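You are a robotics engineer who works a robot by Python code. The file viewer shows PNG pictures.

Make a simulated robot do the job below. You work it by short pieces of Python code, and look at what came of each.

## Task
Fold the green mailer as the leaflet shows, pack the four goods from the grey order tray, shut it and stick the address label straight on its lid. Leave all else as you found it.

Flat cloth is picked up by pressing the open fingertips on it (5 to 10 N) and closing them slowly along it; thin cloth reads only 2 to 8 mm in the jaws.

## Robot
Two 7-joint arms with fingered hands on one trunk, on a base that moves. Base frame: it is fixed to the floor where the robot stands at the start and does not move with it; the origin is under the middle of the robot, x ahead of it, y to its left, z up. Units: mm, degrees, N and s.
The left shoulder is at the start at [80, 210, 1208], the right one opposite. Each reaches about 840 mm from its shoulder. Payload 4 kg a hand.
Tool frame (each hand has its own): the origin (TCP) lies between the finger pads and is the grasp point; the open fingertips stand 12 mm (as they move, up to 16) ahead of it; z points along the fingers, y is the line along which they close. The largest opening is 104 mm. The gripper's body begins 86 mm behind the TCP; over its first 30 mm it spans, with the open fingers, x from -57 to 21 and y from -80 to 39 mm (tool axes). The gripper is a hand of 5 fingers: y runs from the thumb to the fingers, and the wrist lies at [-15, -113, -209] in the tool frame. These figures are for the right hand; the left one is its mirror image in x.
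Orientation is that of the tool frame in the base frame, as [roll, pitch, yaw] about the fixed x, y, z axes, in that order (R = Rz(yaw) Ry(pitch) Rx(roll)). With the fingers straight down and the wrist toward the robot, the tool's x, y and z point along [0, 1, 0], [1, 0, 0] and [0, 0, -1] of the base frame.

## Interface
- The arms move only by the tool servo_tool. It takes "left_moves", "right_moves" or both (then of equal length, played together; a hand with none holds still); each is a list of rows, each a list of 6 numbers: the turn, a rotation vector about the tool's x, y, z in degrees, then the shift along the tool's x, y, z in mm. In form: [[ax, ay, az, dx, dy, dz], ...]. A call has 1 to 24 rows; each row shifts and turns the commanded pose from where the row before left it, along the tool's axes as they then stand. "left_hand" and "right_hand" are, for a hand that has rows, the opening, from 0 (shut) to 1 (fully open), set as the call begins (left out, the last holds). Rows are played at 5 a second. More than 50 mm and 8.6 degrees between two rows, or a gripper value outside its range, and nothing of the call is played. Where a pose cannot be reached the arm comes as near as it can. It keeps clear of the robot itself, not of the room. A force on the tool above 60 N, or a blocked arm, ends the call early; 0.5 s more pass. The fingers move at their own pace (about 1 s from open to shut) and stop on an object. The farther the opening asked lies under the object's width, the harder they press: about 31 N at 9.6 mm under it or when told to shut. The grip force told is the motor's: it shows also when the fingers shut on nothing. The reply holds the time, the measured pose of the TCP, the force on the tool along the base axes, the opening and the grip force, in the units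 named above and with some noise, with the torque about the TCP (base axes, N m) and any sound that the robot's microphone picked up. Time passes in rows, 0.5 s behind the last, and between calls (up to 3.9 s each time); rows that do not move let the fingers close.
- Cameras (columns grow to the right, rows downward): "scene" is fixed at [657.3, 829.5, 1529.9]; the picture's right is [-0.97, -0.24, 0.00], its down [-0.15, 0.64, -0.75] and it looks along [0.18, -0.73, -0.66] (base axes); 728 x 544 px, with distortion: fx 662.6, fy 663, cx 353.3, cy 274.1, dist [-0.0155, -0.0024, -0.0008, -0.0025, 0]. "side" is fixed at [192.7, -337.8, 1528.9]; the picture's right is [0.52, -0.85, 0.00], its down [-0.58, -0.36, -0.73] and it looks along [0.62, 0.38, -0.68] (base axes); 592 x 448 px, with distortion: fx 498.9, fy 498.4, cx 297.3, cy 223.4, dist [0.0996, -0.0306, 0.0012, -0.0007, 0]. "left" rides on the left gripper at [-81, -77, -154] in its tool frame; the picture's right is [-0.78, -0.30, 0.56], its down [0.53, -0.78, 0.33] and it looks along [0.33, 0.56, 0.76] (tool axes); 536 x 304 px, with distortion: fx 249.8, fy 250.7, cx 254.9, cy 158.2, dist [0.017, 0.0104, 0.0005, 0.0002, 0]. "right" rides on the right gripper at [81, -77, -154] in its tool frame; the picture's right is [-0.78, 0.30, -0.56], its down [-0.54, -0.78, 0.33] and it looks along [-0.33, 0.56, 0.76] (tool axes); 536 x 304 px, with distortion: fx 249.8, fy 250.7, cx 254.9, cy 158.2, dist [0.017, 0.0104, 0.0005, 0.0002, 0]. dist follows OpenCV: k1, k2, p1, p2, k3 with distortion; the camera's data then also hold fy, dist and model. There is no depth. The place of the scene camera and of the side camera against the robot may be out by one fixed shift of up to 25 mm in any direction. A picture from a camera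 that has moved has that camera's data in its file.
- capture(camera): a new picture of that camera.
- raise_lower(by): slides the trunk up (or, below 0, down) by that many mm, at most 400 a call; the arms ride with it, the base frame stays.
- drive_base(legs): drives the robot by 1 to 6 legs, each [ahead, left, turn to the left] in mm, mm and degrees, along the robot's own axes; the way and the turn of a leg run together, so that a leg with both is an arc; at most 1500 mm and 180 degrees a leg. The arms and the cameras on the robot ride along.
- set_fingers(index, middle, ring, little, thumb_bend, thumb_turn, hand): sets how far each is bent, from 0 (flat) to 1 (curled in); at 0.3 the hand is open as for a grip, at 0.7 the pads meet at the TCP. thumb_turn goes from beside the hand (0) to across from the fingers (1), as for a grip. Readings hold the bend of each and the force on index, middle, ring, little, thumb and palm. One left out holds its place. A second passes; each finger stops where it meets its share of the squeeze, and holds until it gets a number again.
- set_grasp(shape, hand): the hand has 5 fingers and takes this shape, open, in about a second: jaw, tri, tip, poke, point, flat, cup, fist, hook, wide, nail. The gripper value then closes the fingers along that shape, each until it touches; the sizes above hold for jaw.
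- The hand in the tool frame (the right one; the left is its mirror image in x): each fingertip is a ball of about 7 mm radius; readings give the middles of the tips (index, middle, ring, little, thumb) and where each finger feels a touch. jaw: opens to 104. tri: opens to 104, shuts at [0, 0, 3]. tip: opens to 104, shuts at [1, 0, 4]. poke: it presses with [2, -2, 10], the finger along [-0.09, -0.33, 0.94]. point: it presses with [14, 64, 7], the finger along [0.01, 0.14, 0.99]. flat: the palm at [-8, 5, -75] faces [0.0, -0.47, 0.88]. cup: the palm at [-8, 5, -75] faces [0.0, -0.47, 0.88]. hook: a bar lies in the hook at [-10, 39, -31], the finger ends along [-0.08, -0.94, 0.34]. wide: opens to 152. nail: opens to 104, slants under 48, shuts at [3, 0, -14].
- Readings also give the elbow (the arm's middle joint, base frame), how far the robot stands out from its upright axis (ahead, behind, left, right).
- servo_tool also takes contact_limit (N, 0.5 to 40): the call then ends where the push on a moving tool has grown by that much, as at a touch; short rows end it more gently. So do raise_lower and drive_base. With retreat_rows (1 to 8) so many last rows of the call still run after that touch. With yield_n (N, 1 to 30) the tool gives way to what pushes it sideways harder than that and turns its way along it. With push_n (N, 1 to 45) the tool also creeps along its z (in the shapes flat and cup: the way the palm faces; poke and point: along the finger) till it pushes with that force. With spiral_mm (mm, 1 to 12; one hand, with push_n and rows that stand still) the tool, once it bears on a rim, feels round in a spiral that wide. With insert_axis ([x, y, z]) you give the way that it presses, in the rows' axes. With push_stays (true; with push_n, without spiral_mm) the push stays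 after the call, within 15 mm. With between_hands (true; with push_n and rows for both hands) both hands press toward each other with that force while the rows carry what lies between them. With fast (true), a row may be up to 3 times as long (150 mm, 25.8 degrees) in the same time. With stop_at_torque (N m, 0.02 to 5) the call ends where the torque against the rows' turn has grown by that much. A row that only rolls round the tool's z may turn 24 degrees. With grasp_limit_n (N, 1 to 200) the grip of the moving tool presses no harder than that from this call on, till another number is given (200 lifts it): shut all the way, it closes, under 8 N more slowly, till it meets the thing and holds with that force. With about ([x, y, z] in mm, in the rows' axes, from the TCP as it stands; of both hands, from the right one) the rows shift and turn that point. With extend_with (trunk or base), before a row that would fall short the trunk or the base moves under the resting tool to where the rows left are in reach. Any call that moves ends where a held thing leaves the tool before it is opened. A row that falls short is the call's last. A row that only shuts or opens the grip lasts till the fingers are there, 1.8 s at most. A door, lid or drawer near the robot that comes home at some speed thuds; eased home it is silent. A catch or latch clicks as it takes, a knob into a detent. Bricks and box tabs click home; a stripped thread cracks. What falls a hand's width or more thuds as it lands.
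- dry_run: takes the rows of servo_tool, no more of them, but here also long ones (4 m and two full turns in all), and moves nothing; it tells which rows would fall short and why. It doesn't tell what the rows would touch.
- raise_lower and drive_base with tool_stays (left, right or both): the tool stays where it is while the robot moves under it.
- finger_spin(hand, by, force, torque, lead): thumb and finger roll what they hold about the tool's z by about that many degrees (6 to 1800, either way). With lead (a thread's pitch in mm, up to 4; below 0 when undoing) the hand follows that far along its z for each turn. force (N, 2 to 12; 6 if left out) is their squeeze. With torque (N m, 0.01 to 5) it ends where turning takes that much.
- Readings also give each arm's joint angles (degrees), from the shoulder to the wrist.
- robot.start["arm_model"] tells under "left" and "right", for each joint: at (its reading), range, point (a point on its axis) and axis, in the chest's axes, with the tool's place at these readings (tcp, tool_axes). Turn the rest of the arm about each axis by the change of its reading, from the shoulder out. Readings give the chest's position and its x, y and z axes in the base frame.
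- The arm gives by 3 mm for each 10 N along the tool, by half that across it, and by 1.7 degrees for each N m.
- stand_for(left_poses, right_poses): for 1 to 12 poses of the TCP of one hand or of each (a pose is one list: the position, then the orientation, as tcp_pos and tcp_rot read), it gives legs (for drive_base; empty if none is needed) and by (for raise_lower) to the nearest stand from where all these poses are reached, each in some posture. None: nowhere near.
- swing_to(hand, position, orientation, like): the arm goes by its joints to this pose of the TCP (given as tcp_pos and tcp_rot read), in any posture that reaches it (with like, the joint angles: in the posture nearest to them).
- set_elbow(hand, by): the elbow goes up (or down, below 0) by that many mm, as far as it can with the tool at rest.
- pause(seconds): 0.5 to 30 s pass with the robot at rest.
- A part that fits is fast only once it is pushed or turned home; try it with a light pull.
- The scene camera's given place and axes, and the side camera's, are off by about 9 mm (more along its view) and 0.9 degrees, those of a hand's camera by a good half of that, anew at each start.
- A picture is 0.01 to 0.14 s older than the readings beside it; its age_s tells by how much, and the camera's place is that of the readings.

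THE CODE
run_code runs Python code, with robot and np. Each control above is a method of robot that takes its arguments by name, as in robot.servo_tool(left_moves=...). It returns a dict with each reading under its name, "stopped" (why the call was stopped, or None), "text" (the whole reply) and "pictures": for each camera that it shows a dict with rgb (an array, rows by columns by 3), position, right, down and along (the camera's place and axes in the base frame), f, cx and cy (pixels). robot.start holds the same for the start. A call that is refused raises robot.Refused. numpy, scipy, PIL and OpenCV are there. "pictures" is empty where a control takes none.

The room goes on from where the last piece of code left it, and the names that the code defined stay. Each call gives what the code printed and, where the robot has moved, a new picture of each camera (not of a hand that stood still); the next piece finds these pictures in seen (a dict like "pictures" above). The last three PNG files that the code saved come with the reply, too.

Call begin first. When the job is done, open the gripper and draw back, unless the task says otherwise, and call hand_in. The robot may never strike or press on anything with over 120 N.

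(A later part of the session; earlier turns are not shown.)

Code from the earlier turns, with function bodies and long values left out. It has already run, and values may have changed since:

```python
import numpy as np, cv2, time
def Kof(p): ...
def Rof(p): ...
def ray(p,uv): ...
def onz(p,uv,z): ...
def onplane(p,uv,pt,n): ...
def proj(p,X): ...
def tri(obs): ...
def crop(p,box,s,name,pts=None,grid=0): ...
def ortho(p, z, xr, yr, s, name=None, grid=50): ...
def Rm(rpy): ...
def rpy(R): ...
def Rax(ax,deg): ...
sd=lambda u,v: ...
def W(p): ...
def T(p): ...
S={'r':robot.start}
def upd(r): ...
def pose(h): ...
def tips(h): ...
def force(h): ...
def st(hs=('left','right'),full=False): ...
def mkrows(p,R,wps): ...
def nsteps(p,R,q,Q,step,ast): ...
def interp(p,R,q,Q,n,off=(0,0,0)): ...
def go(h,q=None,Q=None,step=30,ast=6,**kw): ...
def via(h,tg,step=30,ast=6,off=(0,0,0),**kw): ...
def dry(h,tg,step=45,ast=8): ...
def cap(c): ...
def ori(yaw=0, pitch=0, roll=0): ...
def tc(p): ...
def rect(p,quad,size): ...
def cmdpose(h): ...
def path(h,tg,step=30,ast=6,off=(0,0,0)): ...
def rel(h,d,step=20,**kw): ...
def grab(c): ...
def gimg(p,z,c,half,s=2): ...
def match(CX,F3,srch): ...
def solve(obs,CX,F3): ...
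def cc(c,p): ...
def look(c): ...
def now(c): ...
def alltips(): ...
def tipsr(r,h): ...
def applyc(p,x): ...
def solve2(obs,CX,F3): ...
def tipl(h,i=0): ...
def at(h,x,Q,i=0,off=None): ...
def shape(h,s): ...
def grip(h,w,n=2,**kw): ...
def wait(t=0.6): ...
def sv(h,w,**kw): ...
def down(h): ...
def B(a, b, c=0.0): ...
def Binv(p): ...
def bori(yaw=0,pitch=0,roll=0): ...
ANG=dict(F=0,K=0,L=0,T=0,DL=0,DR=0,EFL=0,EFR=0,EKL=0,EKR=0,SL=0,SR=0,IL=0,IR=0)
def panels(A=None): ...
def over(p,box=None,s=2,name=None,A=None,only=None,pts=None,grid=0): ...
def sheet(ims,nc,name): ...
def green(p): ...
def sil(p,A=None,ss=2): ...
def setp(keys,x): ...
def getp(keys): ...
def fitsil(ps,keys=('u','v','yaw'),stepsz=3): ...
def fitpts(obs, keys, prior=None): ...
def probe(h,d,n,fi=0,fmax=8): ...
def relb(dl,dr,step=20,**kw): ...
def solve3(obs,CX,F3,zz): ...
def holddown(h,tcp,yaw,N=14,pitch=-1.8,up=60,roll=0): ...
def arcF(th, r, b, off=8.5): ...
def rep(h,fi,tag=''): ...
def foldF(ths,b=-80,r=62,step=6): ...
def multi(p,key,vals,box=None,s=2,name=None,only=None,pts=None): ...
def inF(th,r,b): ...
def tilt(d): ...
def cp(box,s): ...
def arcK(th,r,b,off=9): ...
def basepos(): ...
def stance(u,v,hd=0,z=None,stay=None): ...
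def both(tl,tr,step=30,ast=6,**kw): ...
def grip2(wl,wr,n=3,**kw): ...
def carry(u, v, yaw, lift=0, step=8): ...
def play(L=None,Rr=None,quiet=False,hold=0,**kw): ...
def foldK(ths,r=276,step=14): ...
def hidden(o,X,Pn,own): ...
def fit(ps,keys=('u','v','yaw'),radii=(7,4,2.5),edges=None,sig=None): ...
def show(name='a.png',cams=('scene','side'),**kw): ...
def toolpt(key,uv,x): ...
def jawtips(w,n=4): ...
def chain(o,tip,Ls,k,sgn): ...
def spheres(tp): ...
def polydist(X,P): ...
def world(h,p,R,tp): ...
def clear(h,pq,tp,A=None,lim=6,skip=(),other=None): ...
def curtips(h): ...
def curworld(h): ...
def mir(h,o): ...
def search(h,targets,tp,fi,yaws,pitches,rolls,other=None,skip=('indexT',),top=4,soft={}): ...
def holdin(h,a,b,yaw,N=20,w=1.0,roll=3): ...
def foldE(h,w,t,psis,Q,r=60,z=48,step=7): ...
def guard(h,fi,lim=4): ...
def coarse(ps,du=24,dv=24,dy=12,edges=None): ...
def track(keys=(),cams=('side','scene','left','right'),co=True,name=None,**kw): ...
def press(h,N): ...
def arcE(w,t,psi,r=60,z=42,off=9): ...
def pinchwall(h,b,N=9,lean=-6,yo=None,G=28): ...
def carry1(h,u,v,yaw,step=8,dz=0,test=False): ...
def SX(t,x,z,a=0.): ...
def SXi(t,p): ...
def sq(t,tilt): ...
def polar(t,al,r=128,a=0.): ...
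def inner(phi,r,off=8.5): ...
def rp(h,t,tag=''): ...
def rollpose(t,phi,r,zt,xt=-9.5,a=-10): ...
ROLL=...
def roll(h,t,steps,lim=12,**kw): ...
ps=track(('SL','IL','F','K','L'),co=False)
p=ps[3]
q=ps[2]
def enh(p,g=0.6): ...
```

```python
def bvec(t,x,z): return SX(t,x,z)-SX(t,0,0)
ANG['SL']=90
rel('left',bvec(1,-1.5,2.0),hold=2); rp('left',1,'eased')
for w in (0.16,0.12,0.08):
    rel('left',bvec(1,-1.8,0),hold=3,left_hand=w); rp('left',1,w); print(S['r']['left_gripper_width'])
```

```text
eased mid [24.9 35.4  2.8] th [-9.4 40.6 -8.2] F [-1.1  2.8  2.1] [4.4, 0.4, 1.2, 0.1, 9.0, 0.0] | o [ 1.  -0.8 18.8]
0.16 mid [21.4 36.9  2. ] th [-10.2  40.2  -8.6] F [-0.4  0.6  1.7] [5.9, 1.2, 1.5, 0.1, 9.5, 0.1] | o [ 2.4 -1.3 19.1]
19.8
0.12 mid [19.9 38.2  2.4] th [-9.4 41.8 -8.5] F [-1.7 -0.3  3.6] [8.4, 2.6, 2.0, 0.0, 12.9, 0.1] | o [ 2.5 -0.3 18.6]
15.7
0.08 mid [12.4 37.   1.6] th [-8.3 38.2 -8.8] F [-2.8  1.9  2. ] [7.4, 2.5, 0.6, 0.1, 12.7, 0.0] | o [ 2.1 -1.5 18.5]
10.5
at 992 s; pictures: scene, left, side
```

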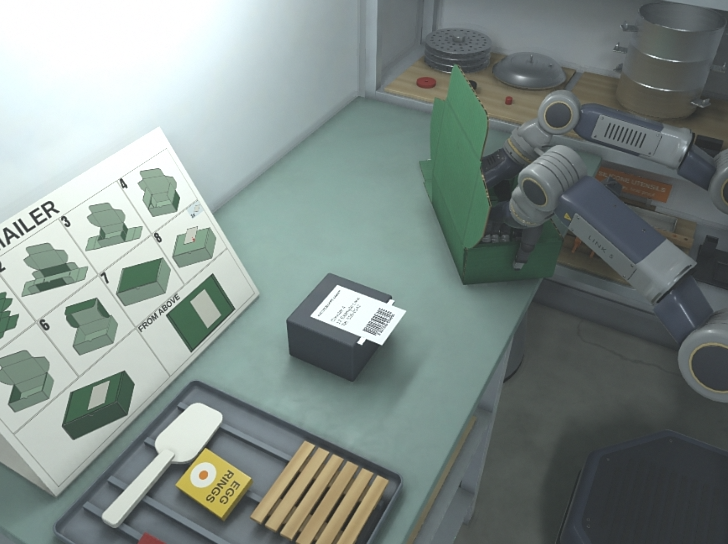

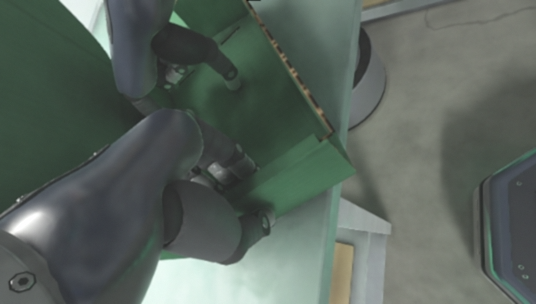

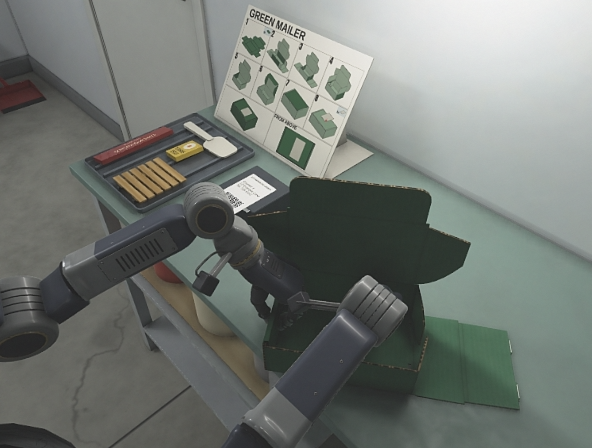

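```python
for w in (0.045,0.0):
    rel('left',bvec(1,-0.8,0),hold=4,left_hand=w); rp('left',1,w); print(S['r']['left_gripper_width'],S['r']['left_finger_force'])
print([k for k in S['r'].keys()])
ANG.update(SL=90,IL=180)
p=look('right'); q=look('left')
sheet([crop(enh(p),(0,0,300,200),3.2,None),crop(enh(q),(150,60,450,260),3.2,None)],2,'a.png')
```

```text
>> heard: click, click
0.045 mid [11.6 38.5  2. ] th [-7.9 40.6 -8.3] F [-2.   0.7  2.2] [5.9, 2.5, 0.8, 0.2, 10.8, 0.1] | o [ 1.9 -1.1 19.3]
8.0 13.8
0.0 mid [10.7 39.   2.5] th [-7.6 41.3 -8.3] F [-3.   1.2  2.3] [13.9, 7.2, 2.5, 1.5, 25.6, 0.0] | o [ 1.7 -0.7 18.6]
6.4 31.5
['stopped', 'text', 't', 'left_tcp_pos', 'left_tcp_rot', 'left_wrist_force', 'left_mean force', 'left_torque', 'left_gripper_width', 'left_finger_force', 'left_shape', 'left_bend', 'left_finger forces', 'left_fingertips', 'left_touch', 'left_joint angles', 'left_elbow', 'right_tcp_pos', 'right_tcp_rot', 'right_wrist_force', 'right_mean force', 'right_still pressing with', 'right_torque', 'right_gripper_width', 'right_finger_force', 'right_shape', 'right_bend', 'right_finger forces', 'right_fingertips', 'right_touch', 'right_joint angles', 'right_elbow', "left joints allow a turn about the tool's z of", 'trunk travel left (down, up)', 'robot x, y, heading', 'stands out', 'chest position', 'chest axes', 'pictures']
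at 995 s; pictures: scene, left, side, a.png
```

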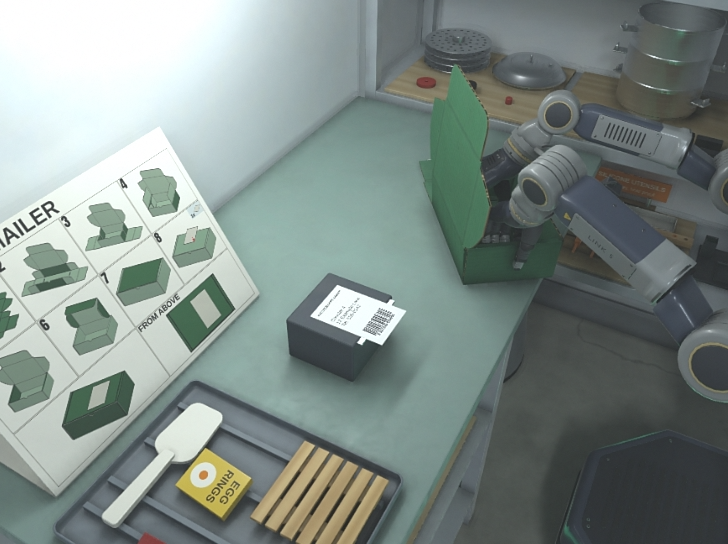

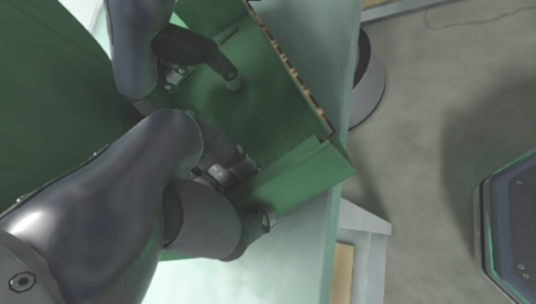

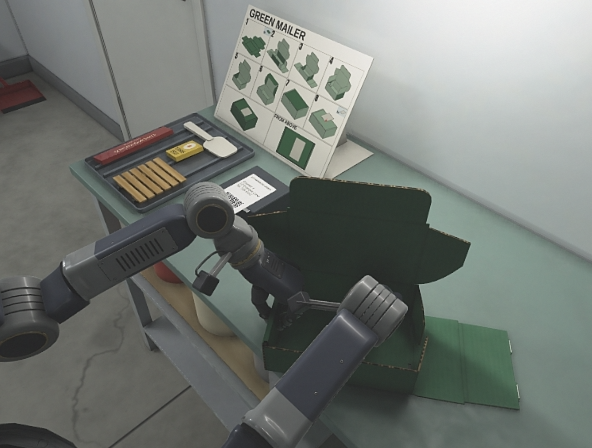

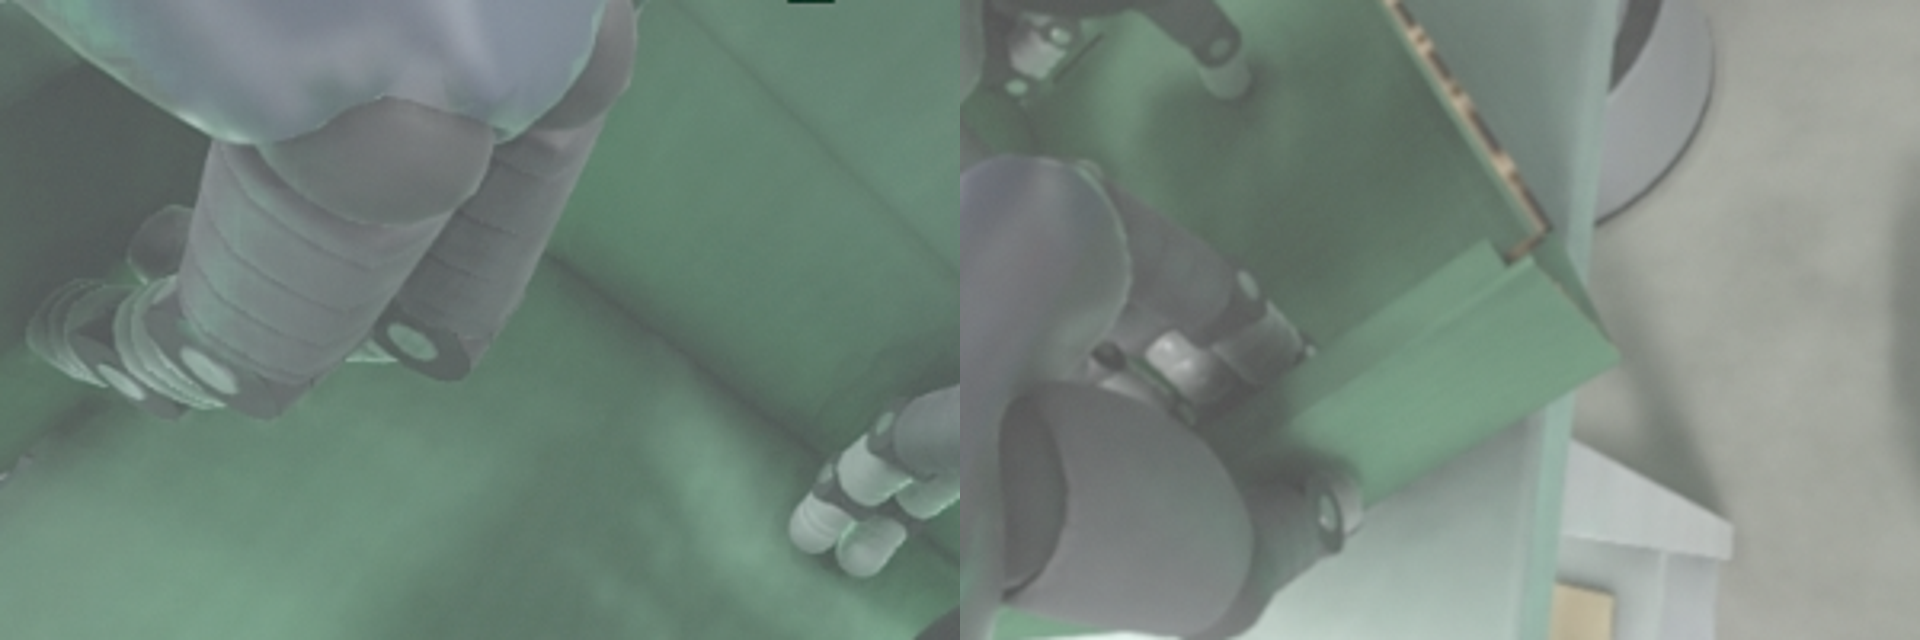

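```python
rel('left',bvec(1,1,0),hold=3,left_hand=0.12); rp('left',1,'o1')
rel('left',bvec(1,2,0),hold=3,left_hand=0.35); rp('left',1,'o2')
rel('left',(0,0,80),step=15); rel('left',bvec(1,-70,20))
ps=track(('F','K','L'),co=False)
p=ps[3]; q=ps[2]
sheet([crop(enh(p),(0,0,300,200),3.2,None),crop(enh(q),(150,0,450,200),3.2,None)],2,'a.png')
```

```text
>> heard: click, click, click, click
o1 mid [12.7 36.1  3.3] th [-11.9  36.6  -7.1] F [-0.8 -0.7  0. ] [0.1, 0.4, 0.0, 0.1, 0.5, 0.1] | o [ 1.2 -1.6 19.2]
o2 mid [28.8 33.9  2.9] th [-23.1  39.4  -7.5] F [ 0.6 -0.2  0.4] [0.1, 0.0, 0.0, 0.0, 0.0, 0.0] | o [ 2.  -0.2 19.4]
fit {'u': 669.0, 'v': 15.0, 'yaw': 36.4, 'F': 88.6, 'K': 86.4, 'L': 7.7} n [71, 136, 40, 18] med 0.49
at 999 s; pictures: scene, left, side, a.png
```

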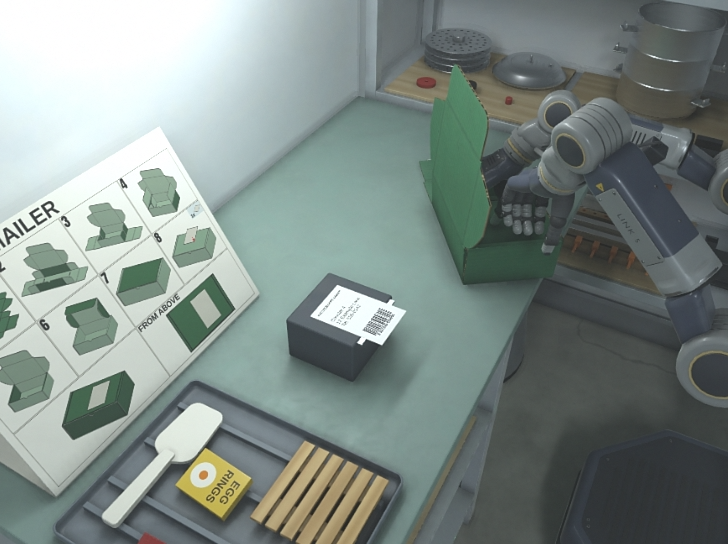

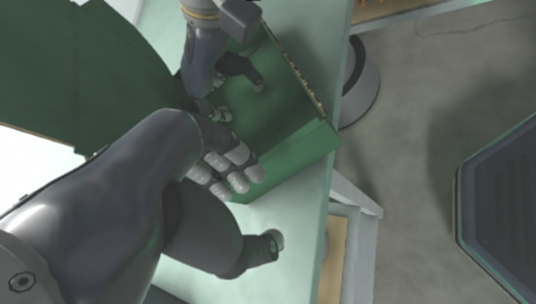

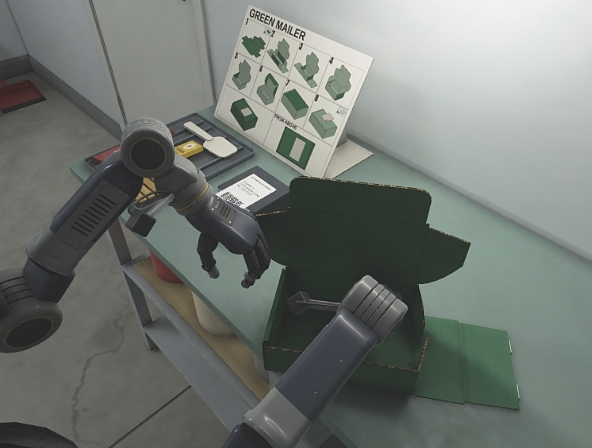

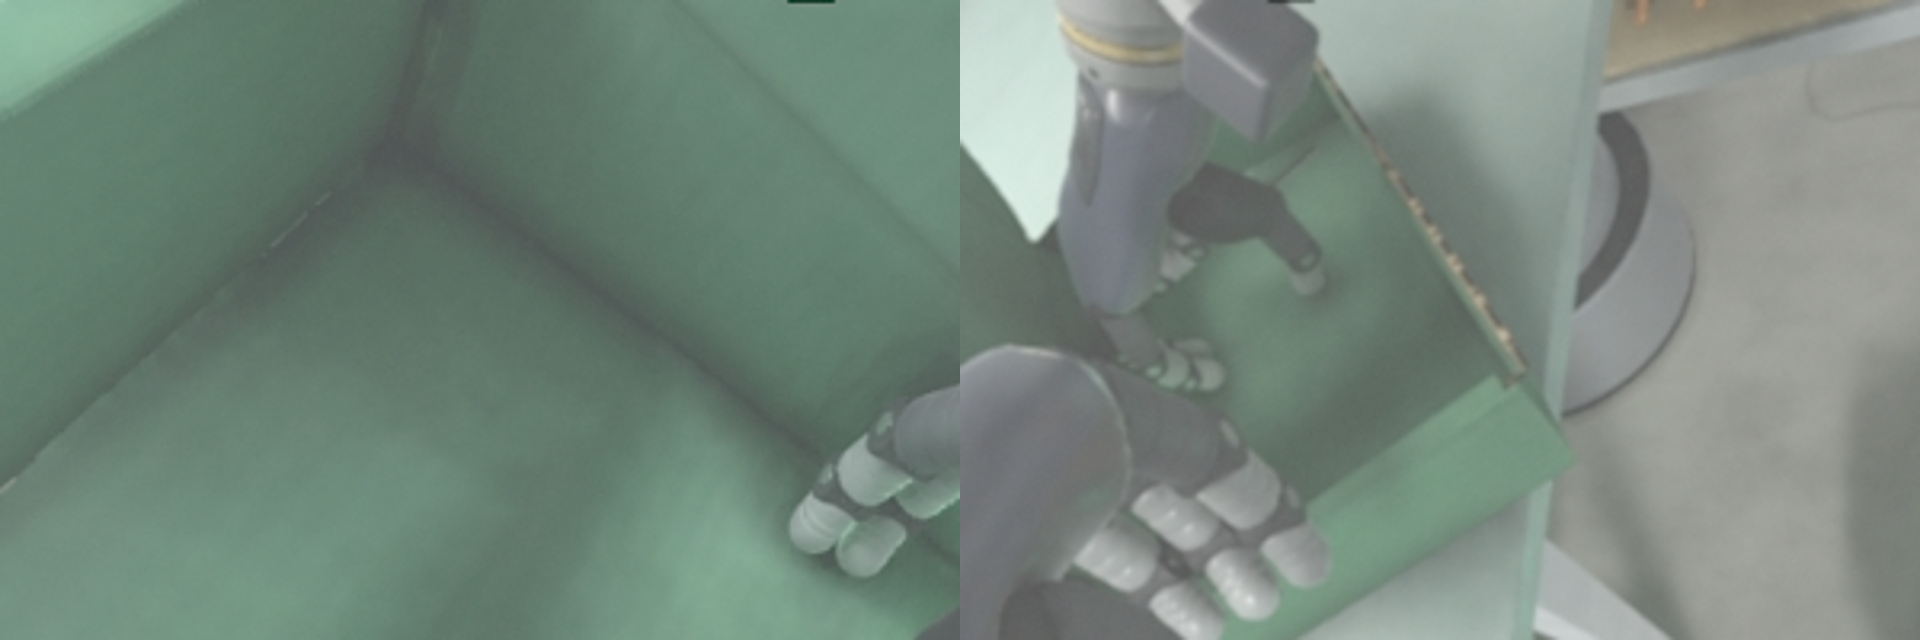

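```python
pp=look('right')
acc=np.mean([look('right')['rgb'].astype(float) for i in range(6)],0); pp['rgb']=acc.astype(np.uint8)
def stretch(p,box):
    p=dict(p); a=p['rgb'].astype(float); c=a[box[1]:box[3],box[0]:box[2]]; lo,hi=np.percentile(c,1),np.percentile(c,99)
    p['rgb']=(np.clip((a-lo)/(hi-lo),0,1)**0.7*255).astype(np.uint8); return p
bx=(0,20,170,190)
sheet([crop(stretch(pp,bx),bx,5.5,None,grid=20),crop(stretch(pp,bx),bx,5.5,None,pts=[B(a,b,1.2) for a in (-41,-28,28,41,54) for b in (110,113)])],2,'a.png')
for uv in [(85,77),(103,60),(2,153)]: print(Binv(onz(pp,uv,781.2)))
```

```text
[ 33.5 110.7   1.2]
[ 52.7 110.7   1.2]
[-30.2 110.9   1.2]
at 999 s; pictures: a.png
```

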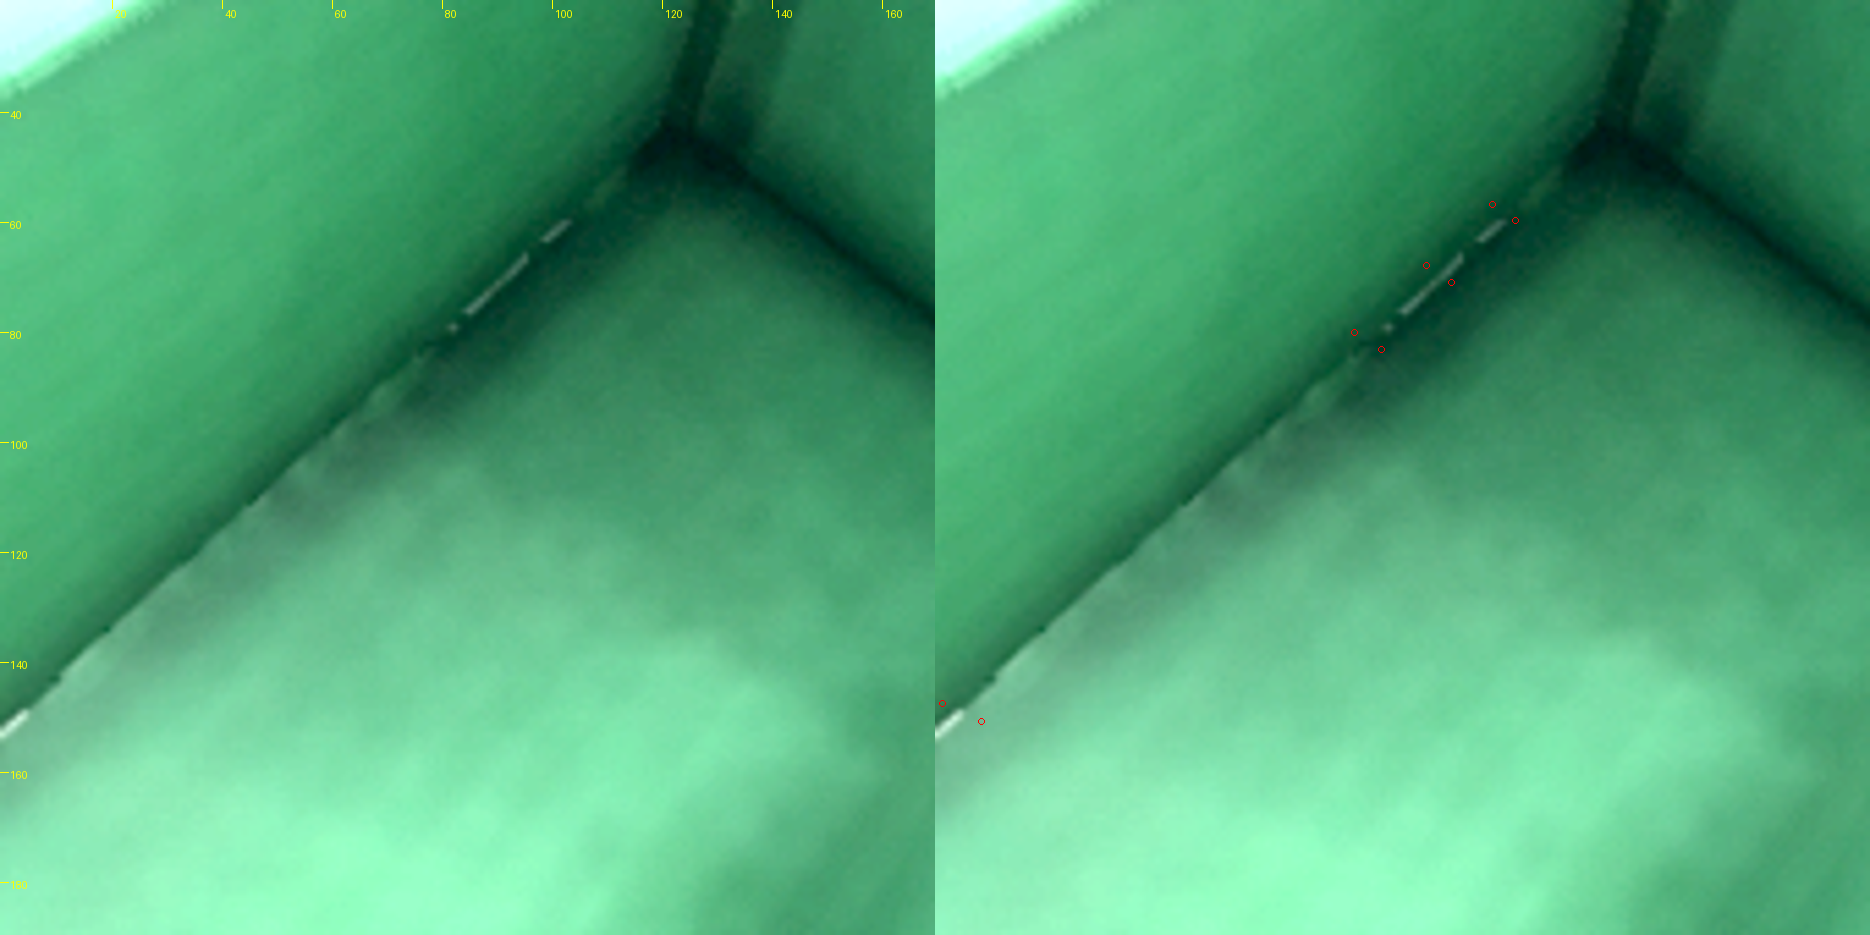

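```python
rel('left',(-70,90,30))
Qr=pose('right')[1]
via('right',[(B(4,-35,30),Qr),(B(-12,-35,70),Qr),(B(-25,-35,140),Qr),(B(-70,-42,140),Qr)],step=18)
track(('F',),co=False)
pinchwall('right',-42,N=0,yo=8)
track(('F',),co=False)
print(carry1('right',645,70,0,test=True)); print(carry1('right',668,140,-36,test=True))
```

```text
fit {'u': 669.1, 'v': 14.8, 'yaw': 36.2, 'F': 87.6} n [69, 156, 54, 52] med 0.51
R p [629.1 -65.8 835.1] rot [19.9 -0.3 44. ] F [-0.  -0.3  0.1] w 0.0 ff [16.2, 6.2, 3.2, 0.0, 25.4, 0.0]
fit {'u': 668.2, 'v': 14.1, 'yaw': 36.0, 'F': 88.8} n [41, 138, 44, 23] med 0.45
every row is in reach
right fingertips at the last pose, as now bent (base frame): [[559.0, -113.0, 835.0], [556.0, -128.0, 830.0], [552.0, -145.0, 827.0], [552.0, -163.0, 834.0], [547.0, -117.0, 835.0]]
every row is in reach
right fingertips at the last pose, as now bent (base frame): [[608.0, 0.0, 834.0], [596.0, -11.0, 830.0], [583.0, -22.0, 827.0], [572.0, -37.0, 833.0], [595.0, 4.0, 834.0]]
at 1012 s; pictures: scene, right, left, side
```

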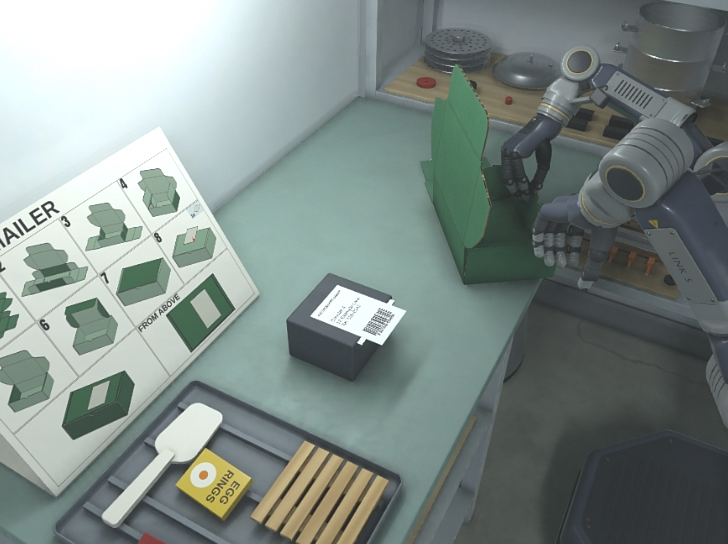

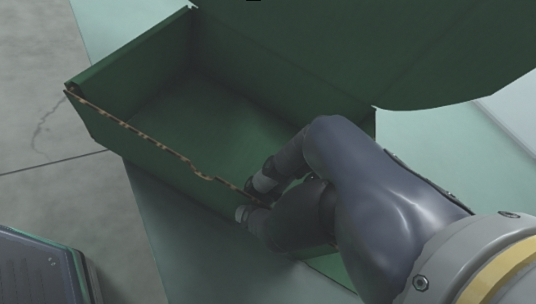

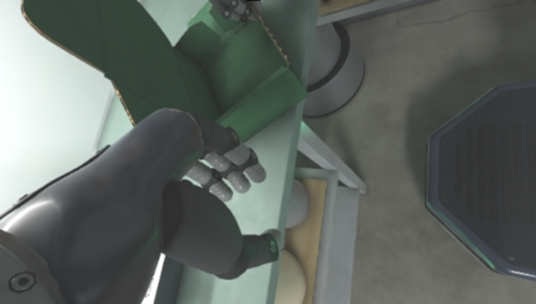

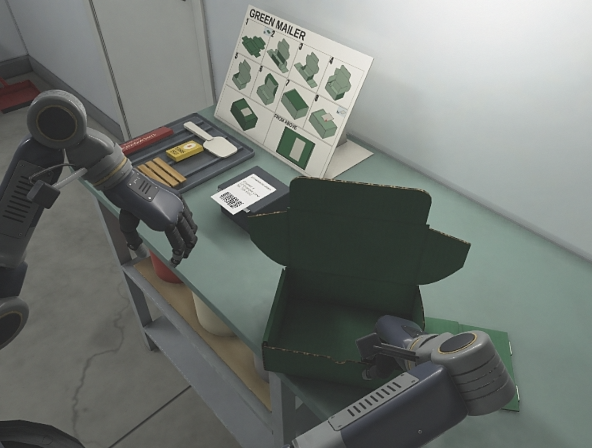

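```python
rel('left',(-10,70,10)); st('left')
rel('right',(0,0,1),hold=1)
carry1('right',650,70,0); track(co=True)
stance(126,114,0,stay='right'); st()
track(co=True)
carry1('right',660,110,-20); track(co=True)
carry1('right',668,138,-36); track(('F','K'),co=True)
st(full=True)
show('a.png',cams=('scene','side'))
```

```text
L p [474.8 317.4 961.8] rot [  0.    5.2 -54.7] F [ 0.3 -0.2 -0.5] w 36.8 ff [0.0, 0.0, 0.0, 0.0, 0.1, 0.0]
coarse {'u': np.float64(650.0), 'v': np.float64(70.0), 'yaw': np.float64(0.0), 'z': 780.0}
fit {'u': 650.1, 'v': 72.1, 'yaw': 0.0} n [72, 105, 36, 42] med 0.5
base [ 124.4  116.1    0.6 1222. ]
L p [474.3 389.1 960.9] rot [ -0.2   5.1 -54.7] F [ 0.3 -0.1 -0.4] w 36.8 ff [0.0, 0.0, 0.0, 0.1, 0.0, 0.0]
R p [572.7  27.8 836.2] rot [19.7  0.   8. ] F [-0.9  0.4  0.1] w 0.0 ff [16.9, 6.0, 3.1, 0.1, 26.2, 0.0]
coarse {'u': np.float64(650.0923824751605), 'v': np.float64(72.08035304855184), 'yaw': np.float64(-0.9859242643651669), 'z': 780.0}
fit {'u': 650.6, 'v': 70.8, 'yaw': -0.7} n [71, 88, 66, 26] med 0.48
coarse {'u': np.float64(660.0), 'v': np.float64(110.0), 'yaw': np.float64(-20.0), 'z': 780.0}
fit {'u': 662.1, 'v': 110.1, 'yaw': -20.2} n [124, 138, 71, 41] med 0.52
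coarse {'u': np.float64(668.0), 'v': np.float64(138.0), 'yaw': np.float64(-36.0), 'z': 780.0}
fit {'u': 666.7, 'v': 138.7, 'yaw': -36.1, 'F': 85.8, 'K': 86.1} n [125, 140, 67, 58] med 0.5
L p [474.2 389.6 960.8] rot [ -0.2   5.  -54.6] F [-0.5 -0.2  0.1] w 36.8 ff [0.0, 0.1, 0.2, 0.0, 0.0, 0.0]
   j [71.9, 29.8, -46.8, 118.7, 61.9, -115.3, -42.3] elbow [230.3 461.6 954.9] 
   tips [[483.4, 366.3, 954.3], [497.8, 375.5, 954.7], [510.4, 384.9, 957.4], [525.2, 389.7, 970.0], [459.2, 410.8, 959.9]]
R p [578.8 148.1 837.2] rot [ 19.9  -0.5 -26.9] F [-0.1  0.1  0.2] w 0.0 ff [17.0, 6.1, 3.2, 0.0, 26.1, 0.0]
   j [-53.4, 10.0, 11.8, 97.1, -30.8, -76.1, 74.3] elbow [224.8 -65.1 921.1] 
   tips [[584.6, 153.0, 835.4], [577.1, 140.6, 830.9], [566.5, 125.9, 827.5], [561.1, 108.4, 834.4], [571.7, 154.5, 836.2]]
at 1026 s; pictures: scene, right, left, side, a.png
```

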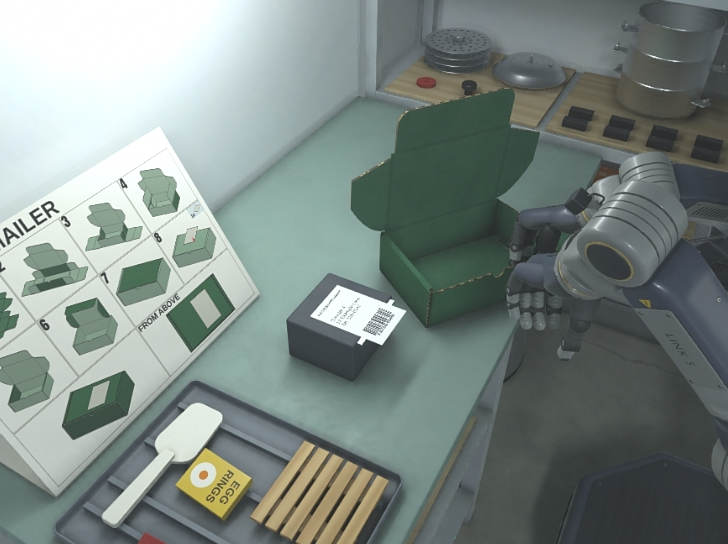

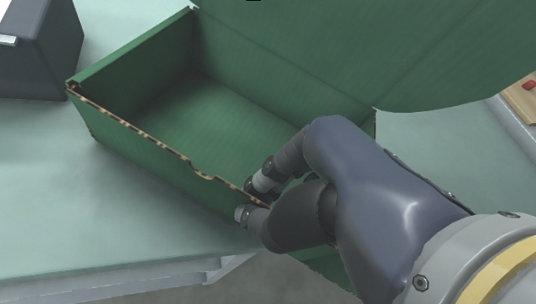

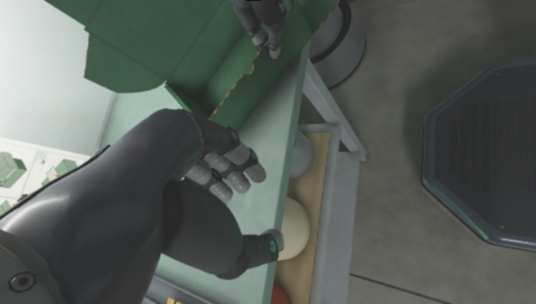

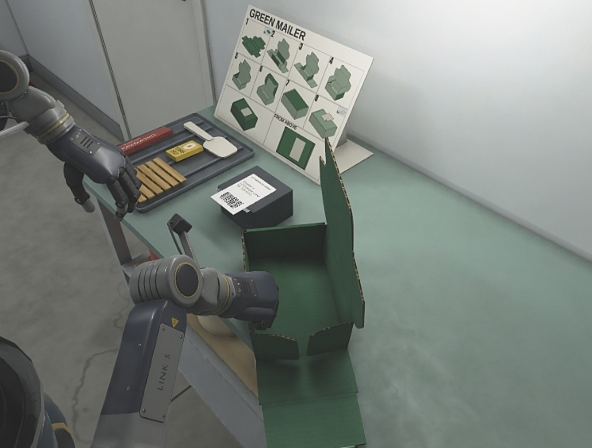

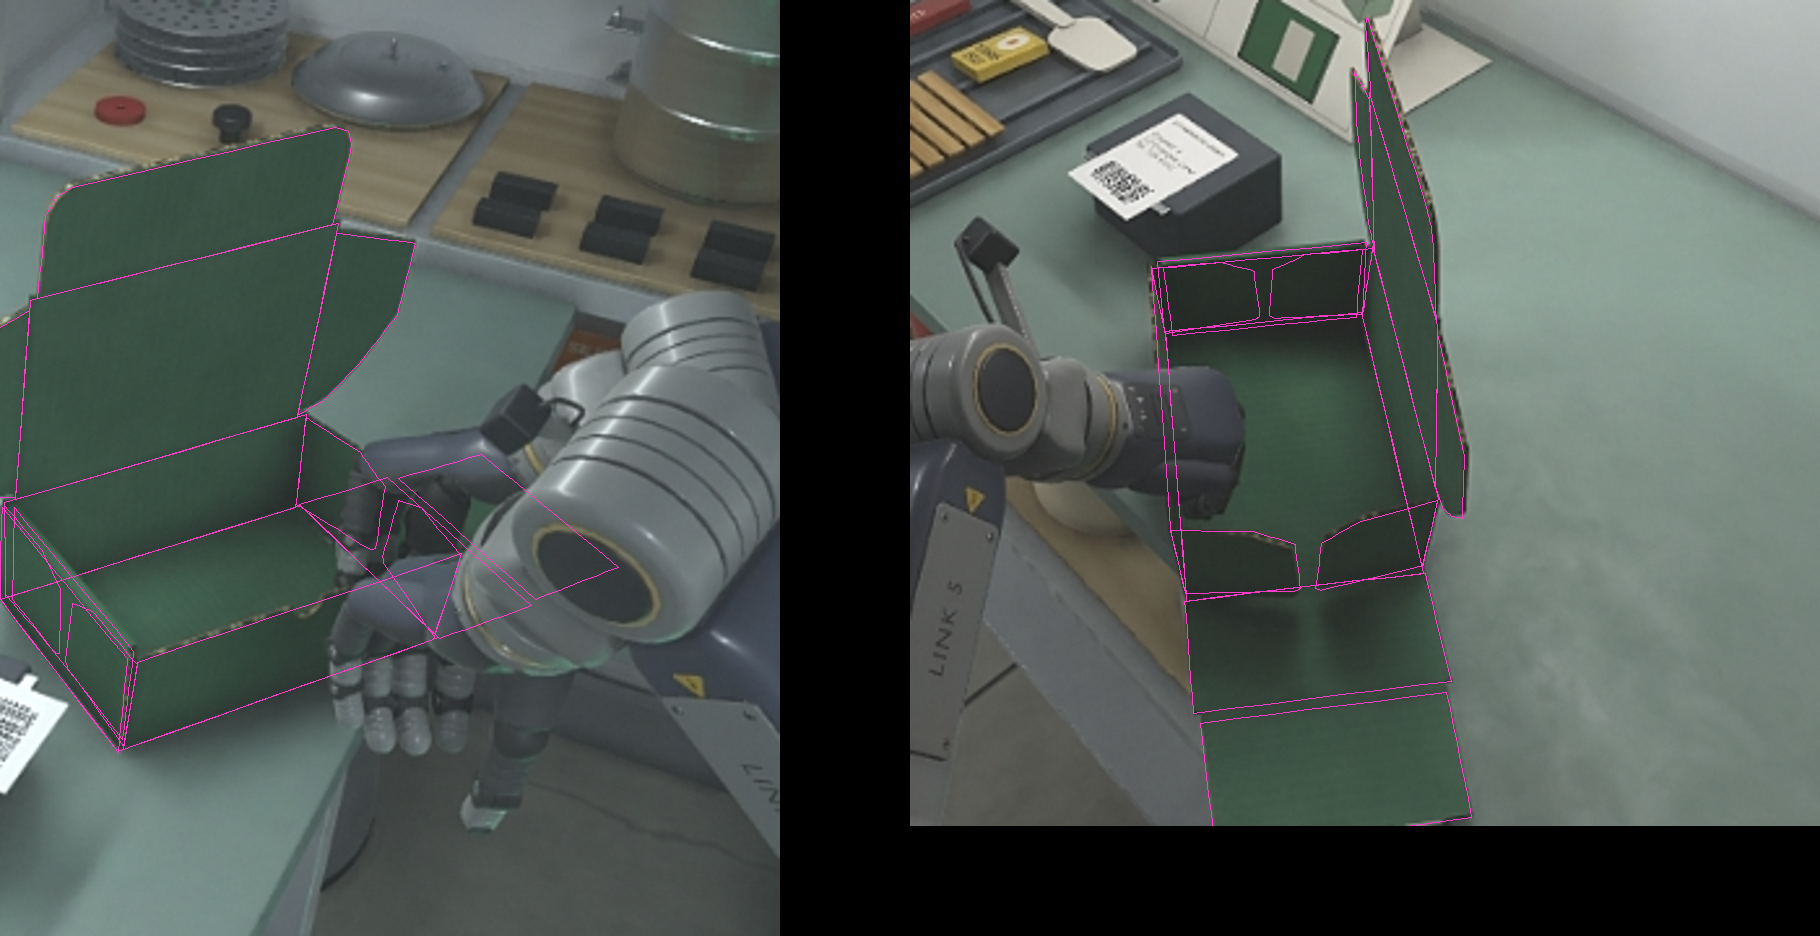

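```python
grip('right',0.45,4,grasp_limit_n=200)
rel('right',(0,0,85))
go('right',(470,-60,930),ori(35,-10,0)); st('right',True)
track(('F','K','L','EFR','EKR'),co=False)
Qh=bori(0,-1.5,3)
print(dry('left',[(B(-90,35,170),Qh),(B(-17,35,150),Qh),(B(8,35,17),Qh)]))
print(clear('left',(B(8,35,14),Qh),jawtips(0.6,2)))
via('left',[(B(-110,60,170),Qh)])
holdin('left',8,35,0,N=18,w=0.6)
track(('F','K','L'),co=False)
```

```text
R p [469.1 -60.4 929.9] rot [ 0.4 -9.7 34.7] F [ 0.3 -0.2 -0.7] w 46.6 ff [0.1, 0.0, 0.1, 0.0, 0.1, 0.0]
   j [-29.3, -15.5, 47.4, 135.0, 44.4, -86.7, -35.1] elbow [ 121.2 -126.2  935.9] 
   tips [[490.5, -38.4, 930.9], [500.7, -52.2, 931.1], [509.4, -66.7, 934.2], [518.2, -77.4, 947.8], [444.0, -78.2, 921.5]]
fit {'u': 666.8, 'v': 138.8, 'yaw': -35.7, 'F': 84.5, 'K': 88.3, 'L': 5.4, 'EFR': 78.9, 'EKR': 81.6} n [131, 179, 80, 138] med 0.53
every row is in reach
left fingertips at the last pose, as now bent (base frame): [[724.0, -44.0, 793.0], [738.0, -34.0, 794.0], [750.0, -23.0, 798.0], [762.0, -16.0, 812.0], [697.0, -1.0, 793.0]]
{'indexT-base': 2, 'middleT-base': 3, 'thumbT-base': 2, 'indexT-table': 5, 'thumbT-table': 5}
hold [11.2, 0.1, 0.0, 0.0, 6.5, 0.0] [-2.   0.1 18.4]
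fit {'u': 666.3, 'v': 138.3, 'yaw': -35.7, 'F': 84.0, 'K': 88.7, 'L': 4.7} n [88, 153, 7, 131] med 0.48
at 1044 s; pictures: scene, right, left, side
```

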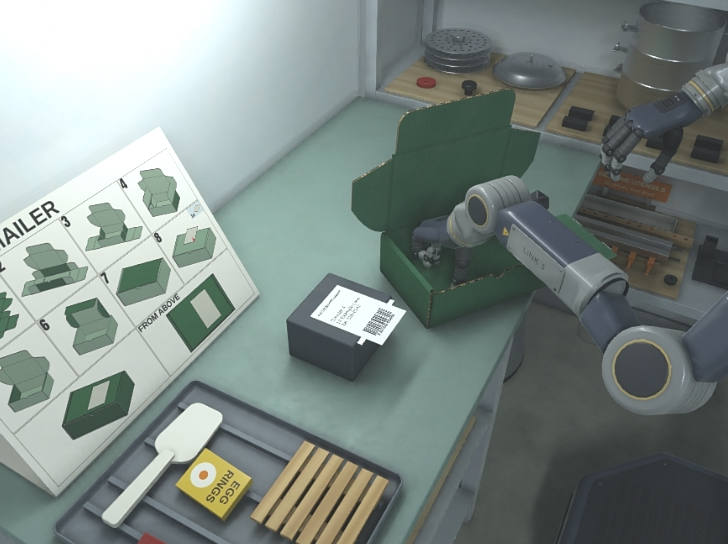

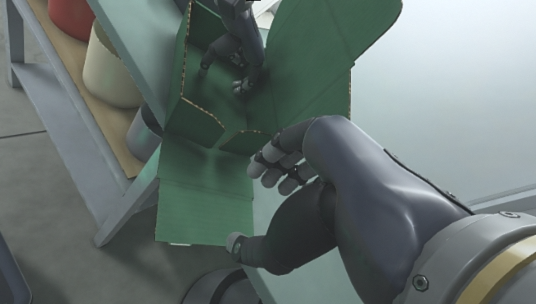

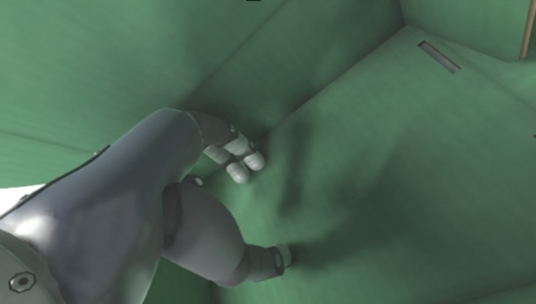

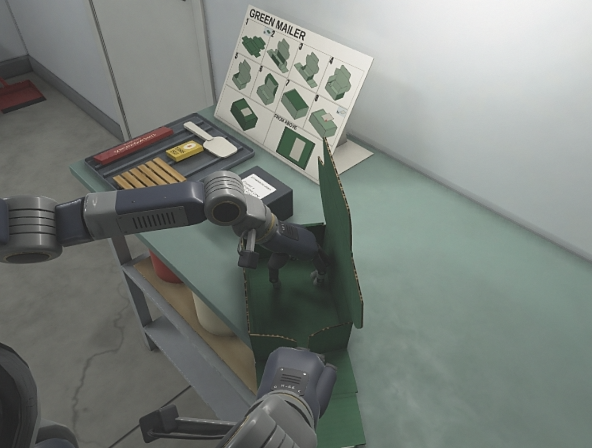

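```python
shape('right','flat')
mt=tipl('right',1); Q0=bori(72,-26,0)
tg=[at('right',SX(-1,-180,90,-30),Q0,off=mt),at('right',SX(-1,-178,-26,-30),Q0,off=mt),at('right',SX(-1,-126,-26,-22),Q0,off=mt)]
def Qa(al): return bori(72+18*min(max(al,0)/60,1),-26,0)
tg2=[at('right',polar(-1,al,126,-22+al/4),Qa(al),off=mt) for al in (0,20,40,64)]
print(dry('right',tg+tg2))
for pq in tg+tg2: print(pq[0],'wrist',pq[0]+pq[1]@[-15,-113,-209],{k:v for k,v in clear('right',pq,curtips('right'),lim=22).items() if 'IR' not in k or pq in tg[:2]} if False else {k:v for k,v in clear('right',pq,curtips('right'),lim=22).items() if 'table' in k or 'shelf' in k})
print(clear('right',tg[1],curtips('right'),lim=15))
```

```text
every row is in reach
right fingertips at the last pose, as now bent (base frame): [[520.0, -132.0, 891.0], [542.0, -142.0, 893.0], [548.0, -165.0, 891.0], [542.0, -198.0, 893.0], [461.0, -135.0, 896.0]]
[ 392.3 -128.5  809.3] wrist [ 245.6 -255.1  947.6] {}
[ 393.5 -126.9  693.3] wrist [ 246.8 -253.5  831.6] {}
[430.3 -89.3 693.3] wrist [ 283.6 -215.9  831.6] {}
[430.3 -89.3 719.3] wrist [ 283.6 -215.9  857.6] {}
[443.6 -93.8 762.4] wrist [ 311.  -235.   900.7] {}
[466.1 -86.  800.3] wrist [ 348.9 -240.3  938.6] {}
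[501.3 -62.5 832.6] wrist [ 400.9 -228.2  970.9] {}
{}
at 1045 s; pictures: scene, right, side
```

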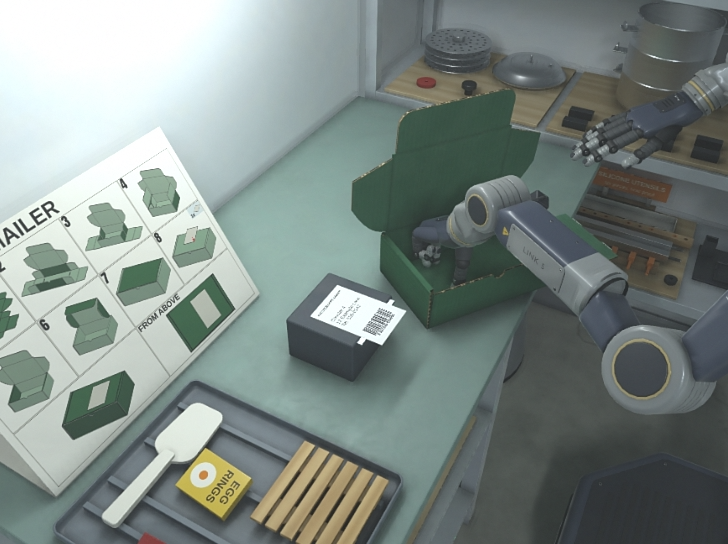

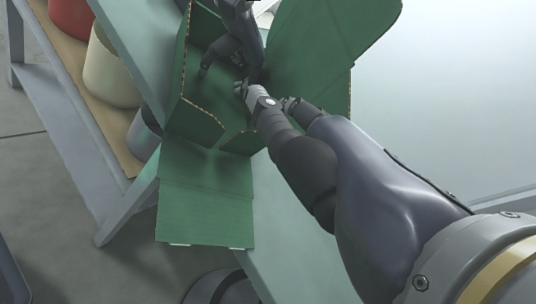

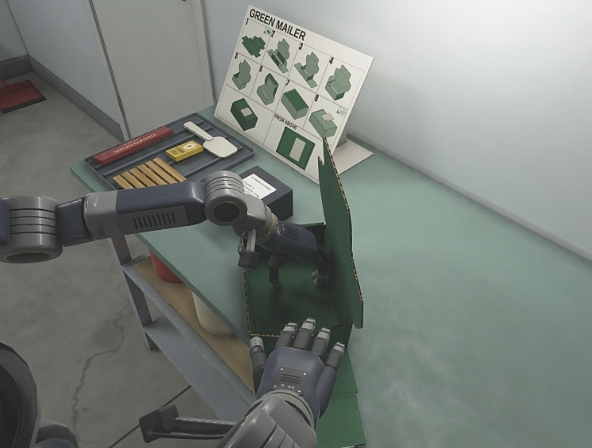

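```python
def safe(h,tg,step=20,n=3,vmin=-275,**kw):
    w=path(h,tg,step,6)
    for i in range(0,len(w),n):
        sv(h,w[i:i+n],**kw); e=T(S['r'][h+'_elbow'])
        if e[1]<vmin: raise RuntimeError('elbow '+str(e))
    print('elbow',e)
safe('right',tg[:1]); safe('right',tg[1:],step=15)
print([SXi(-1,x) for x in tips('right')]); st('right',True)
for al in (-3,6,16,28,40,52,62):
    via('right',[at('right',polar(-1,al,126,-22+al/4),Qa(al),off=mt)],step=9,hold=1); rp('right',-1,al); guard('right',0,4)
ANG.update(SR=62,IR=10)
track(('SR','IR','K','L'),co=False); show('a.png',cams=('right','side'))
```

```text
elbow [ -12.5 -115.2 1017.3]
elbow [  42.9 -108.7  972.4]
[array([-128. ,  -23.7,  -43.2]), array([-124.2,  -23.8,  -18.8]), array([-140.6,  -22.5,   -0.3]), array([-170.3,  -21.3,   12.7]), array([-162.2,  -20.4,  -84.8])]
R p [433.2 -90.9 693.3] rot [  0.3 -25.8  36.4] F [-0.3 -0.3 -0.2] w 0.0 ff [0.0, 0.0, 0.0, 0.0, 0.0, 0.0]
   j [-8.7, -30.1, 29.0, 84.6, 94.1, -53.4, -109.9] elbow [  42.9 -108.7  972.4] 
   tips [[487.7, -36.4, 756.3], [509.8, -47.4, 756.2], [515.3, -71.6, 757.5], [508.5, -103.2, 758.7], [434.0, -39.8, 759.6]]
-3 mid [-125.6   -3.7  -23.7] th [-162.5   -0.9  -90.9] F [ 0.9 -0.6 -0.3] [0.0, 0.3, 0.1, 0.0, 0.1, 0.1] | o [-0.3 -0.7 17.1]
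6 mid [-122.4   17.   -20.7] th [-162.5   18.1  -85.3] F [-0.2 -0.7 -1. ] [0.0, 0.5, 0.0, 0.0, 0.0, 0.1] | o [ 0.2 -0.2 18. ]
16 mid [-122.7   36.4  -17.6] th [-164.9   39.2  -81.2] F [ 0.3 -0.1 -1.4] [0.0, 0.9, 0.0, 0.1, 0.0, 0.0] | o [ 0.2 -2.3 17.1]
28 mid [-110.3   60.4  -15.2] th [-156.5   64.2  -75.3] F [-0.2 -0.5 -1.9] [0.0, 1.2, 0.1, 0.0, 0.0, 0.0] | o [-1.5 -0.9 17.5]
40 mid [-95.4  85.8 -12.8] th [-145.    87.2  -69.7] F [ 0.2 -1.3 -0.4] [0.1, 1.0, 0.0, 0.1, 0.0, 0.0] | o [-0.5 -0.1 16.4]
52 mid [-79.4 104.6  -9.5] th [-132.4  106.6  -63.3] F [-0.2 -0.2 -1.3] [0.0, 1.0, 0.0, 0.1, 0.0, 0.0] | o [ 0.1 -0.6 17.3]
62 mid [-57.4 114.6  -4.8] th [-114.   115.2  -57.9] F [-0.2 -0.9 -1.1] [0.0, 0.8, 0.0, 0.0, 0.0, 0.0] | o [-1.  -0.9 17.4]
fit {'u': 665.9, 'v': 138.8, 'yaw': -35.7, 'SR': 65.0, 'IR': 7.2, 'K': 88.6, 'L': 4.7} n [63, 163, 9, 52] med 0.29
at 1062 s; pictures: scene, right, side, a.png
```

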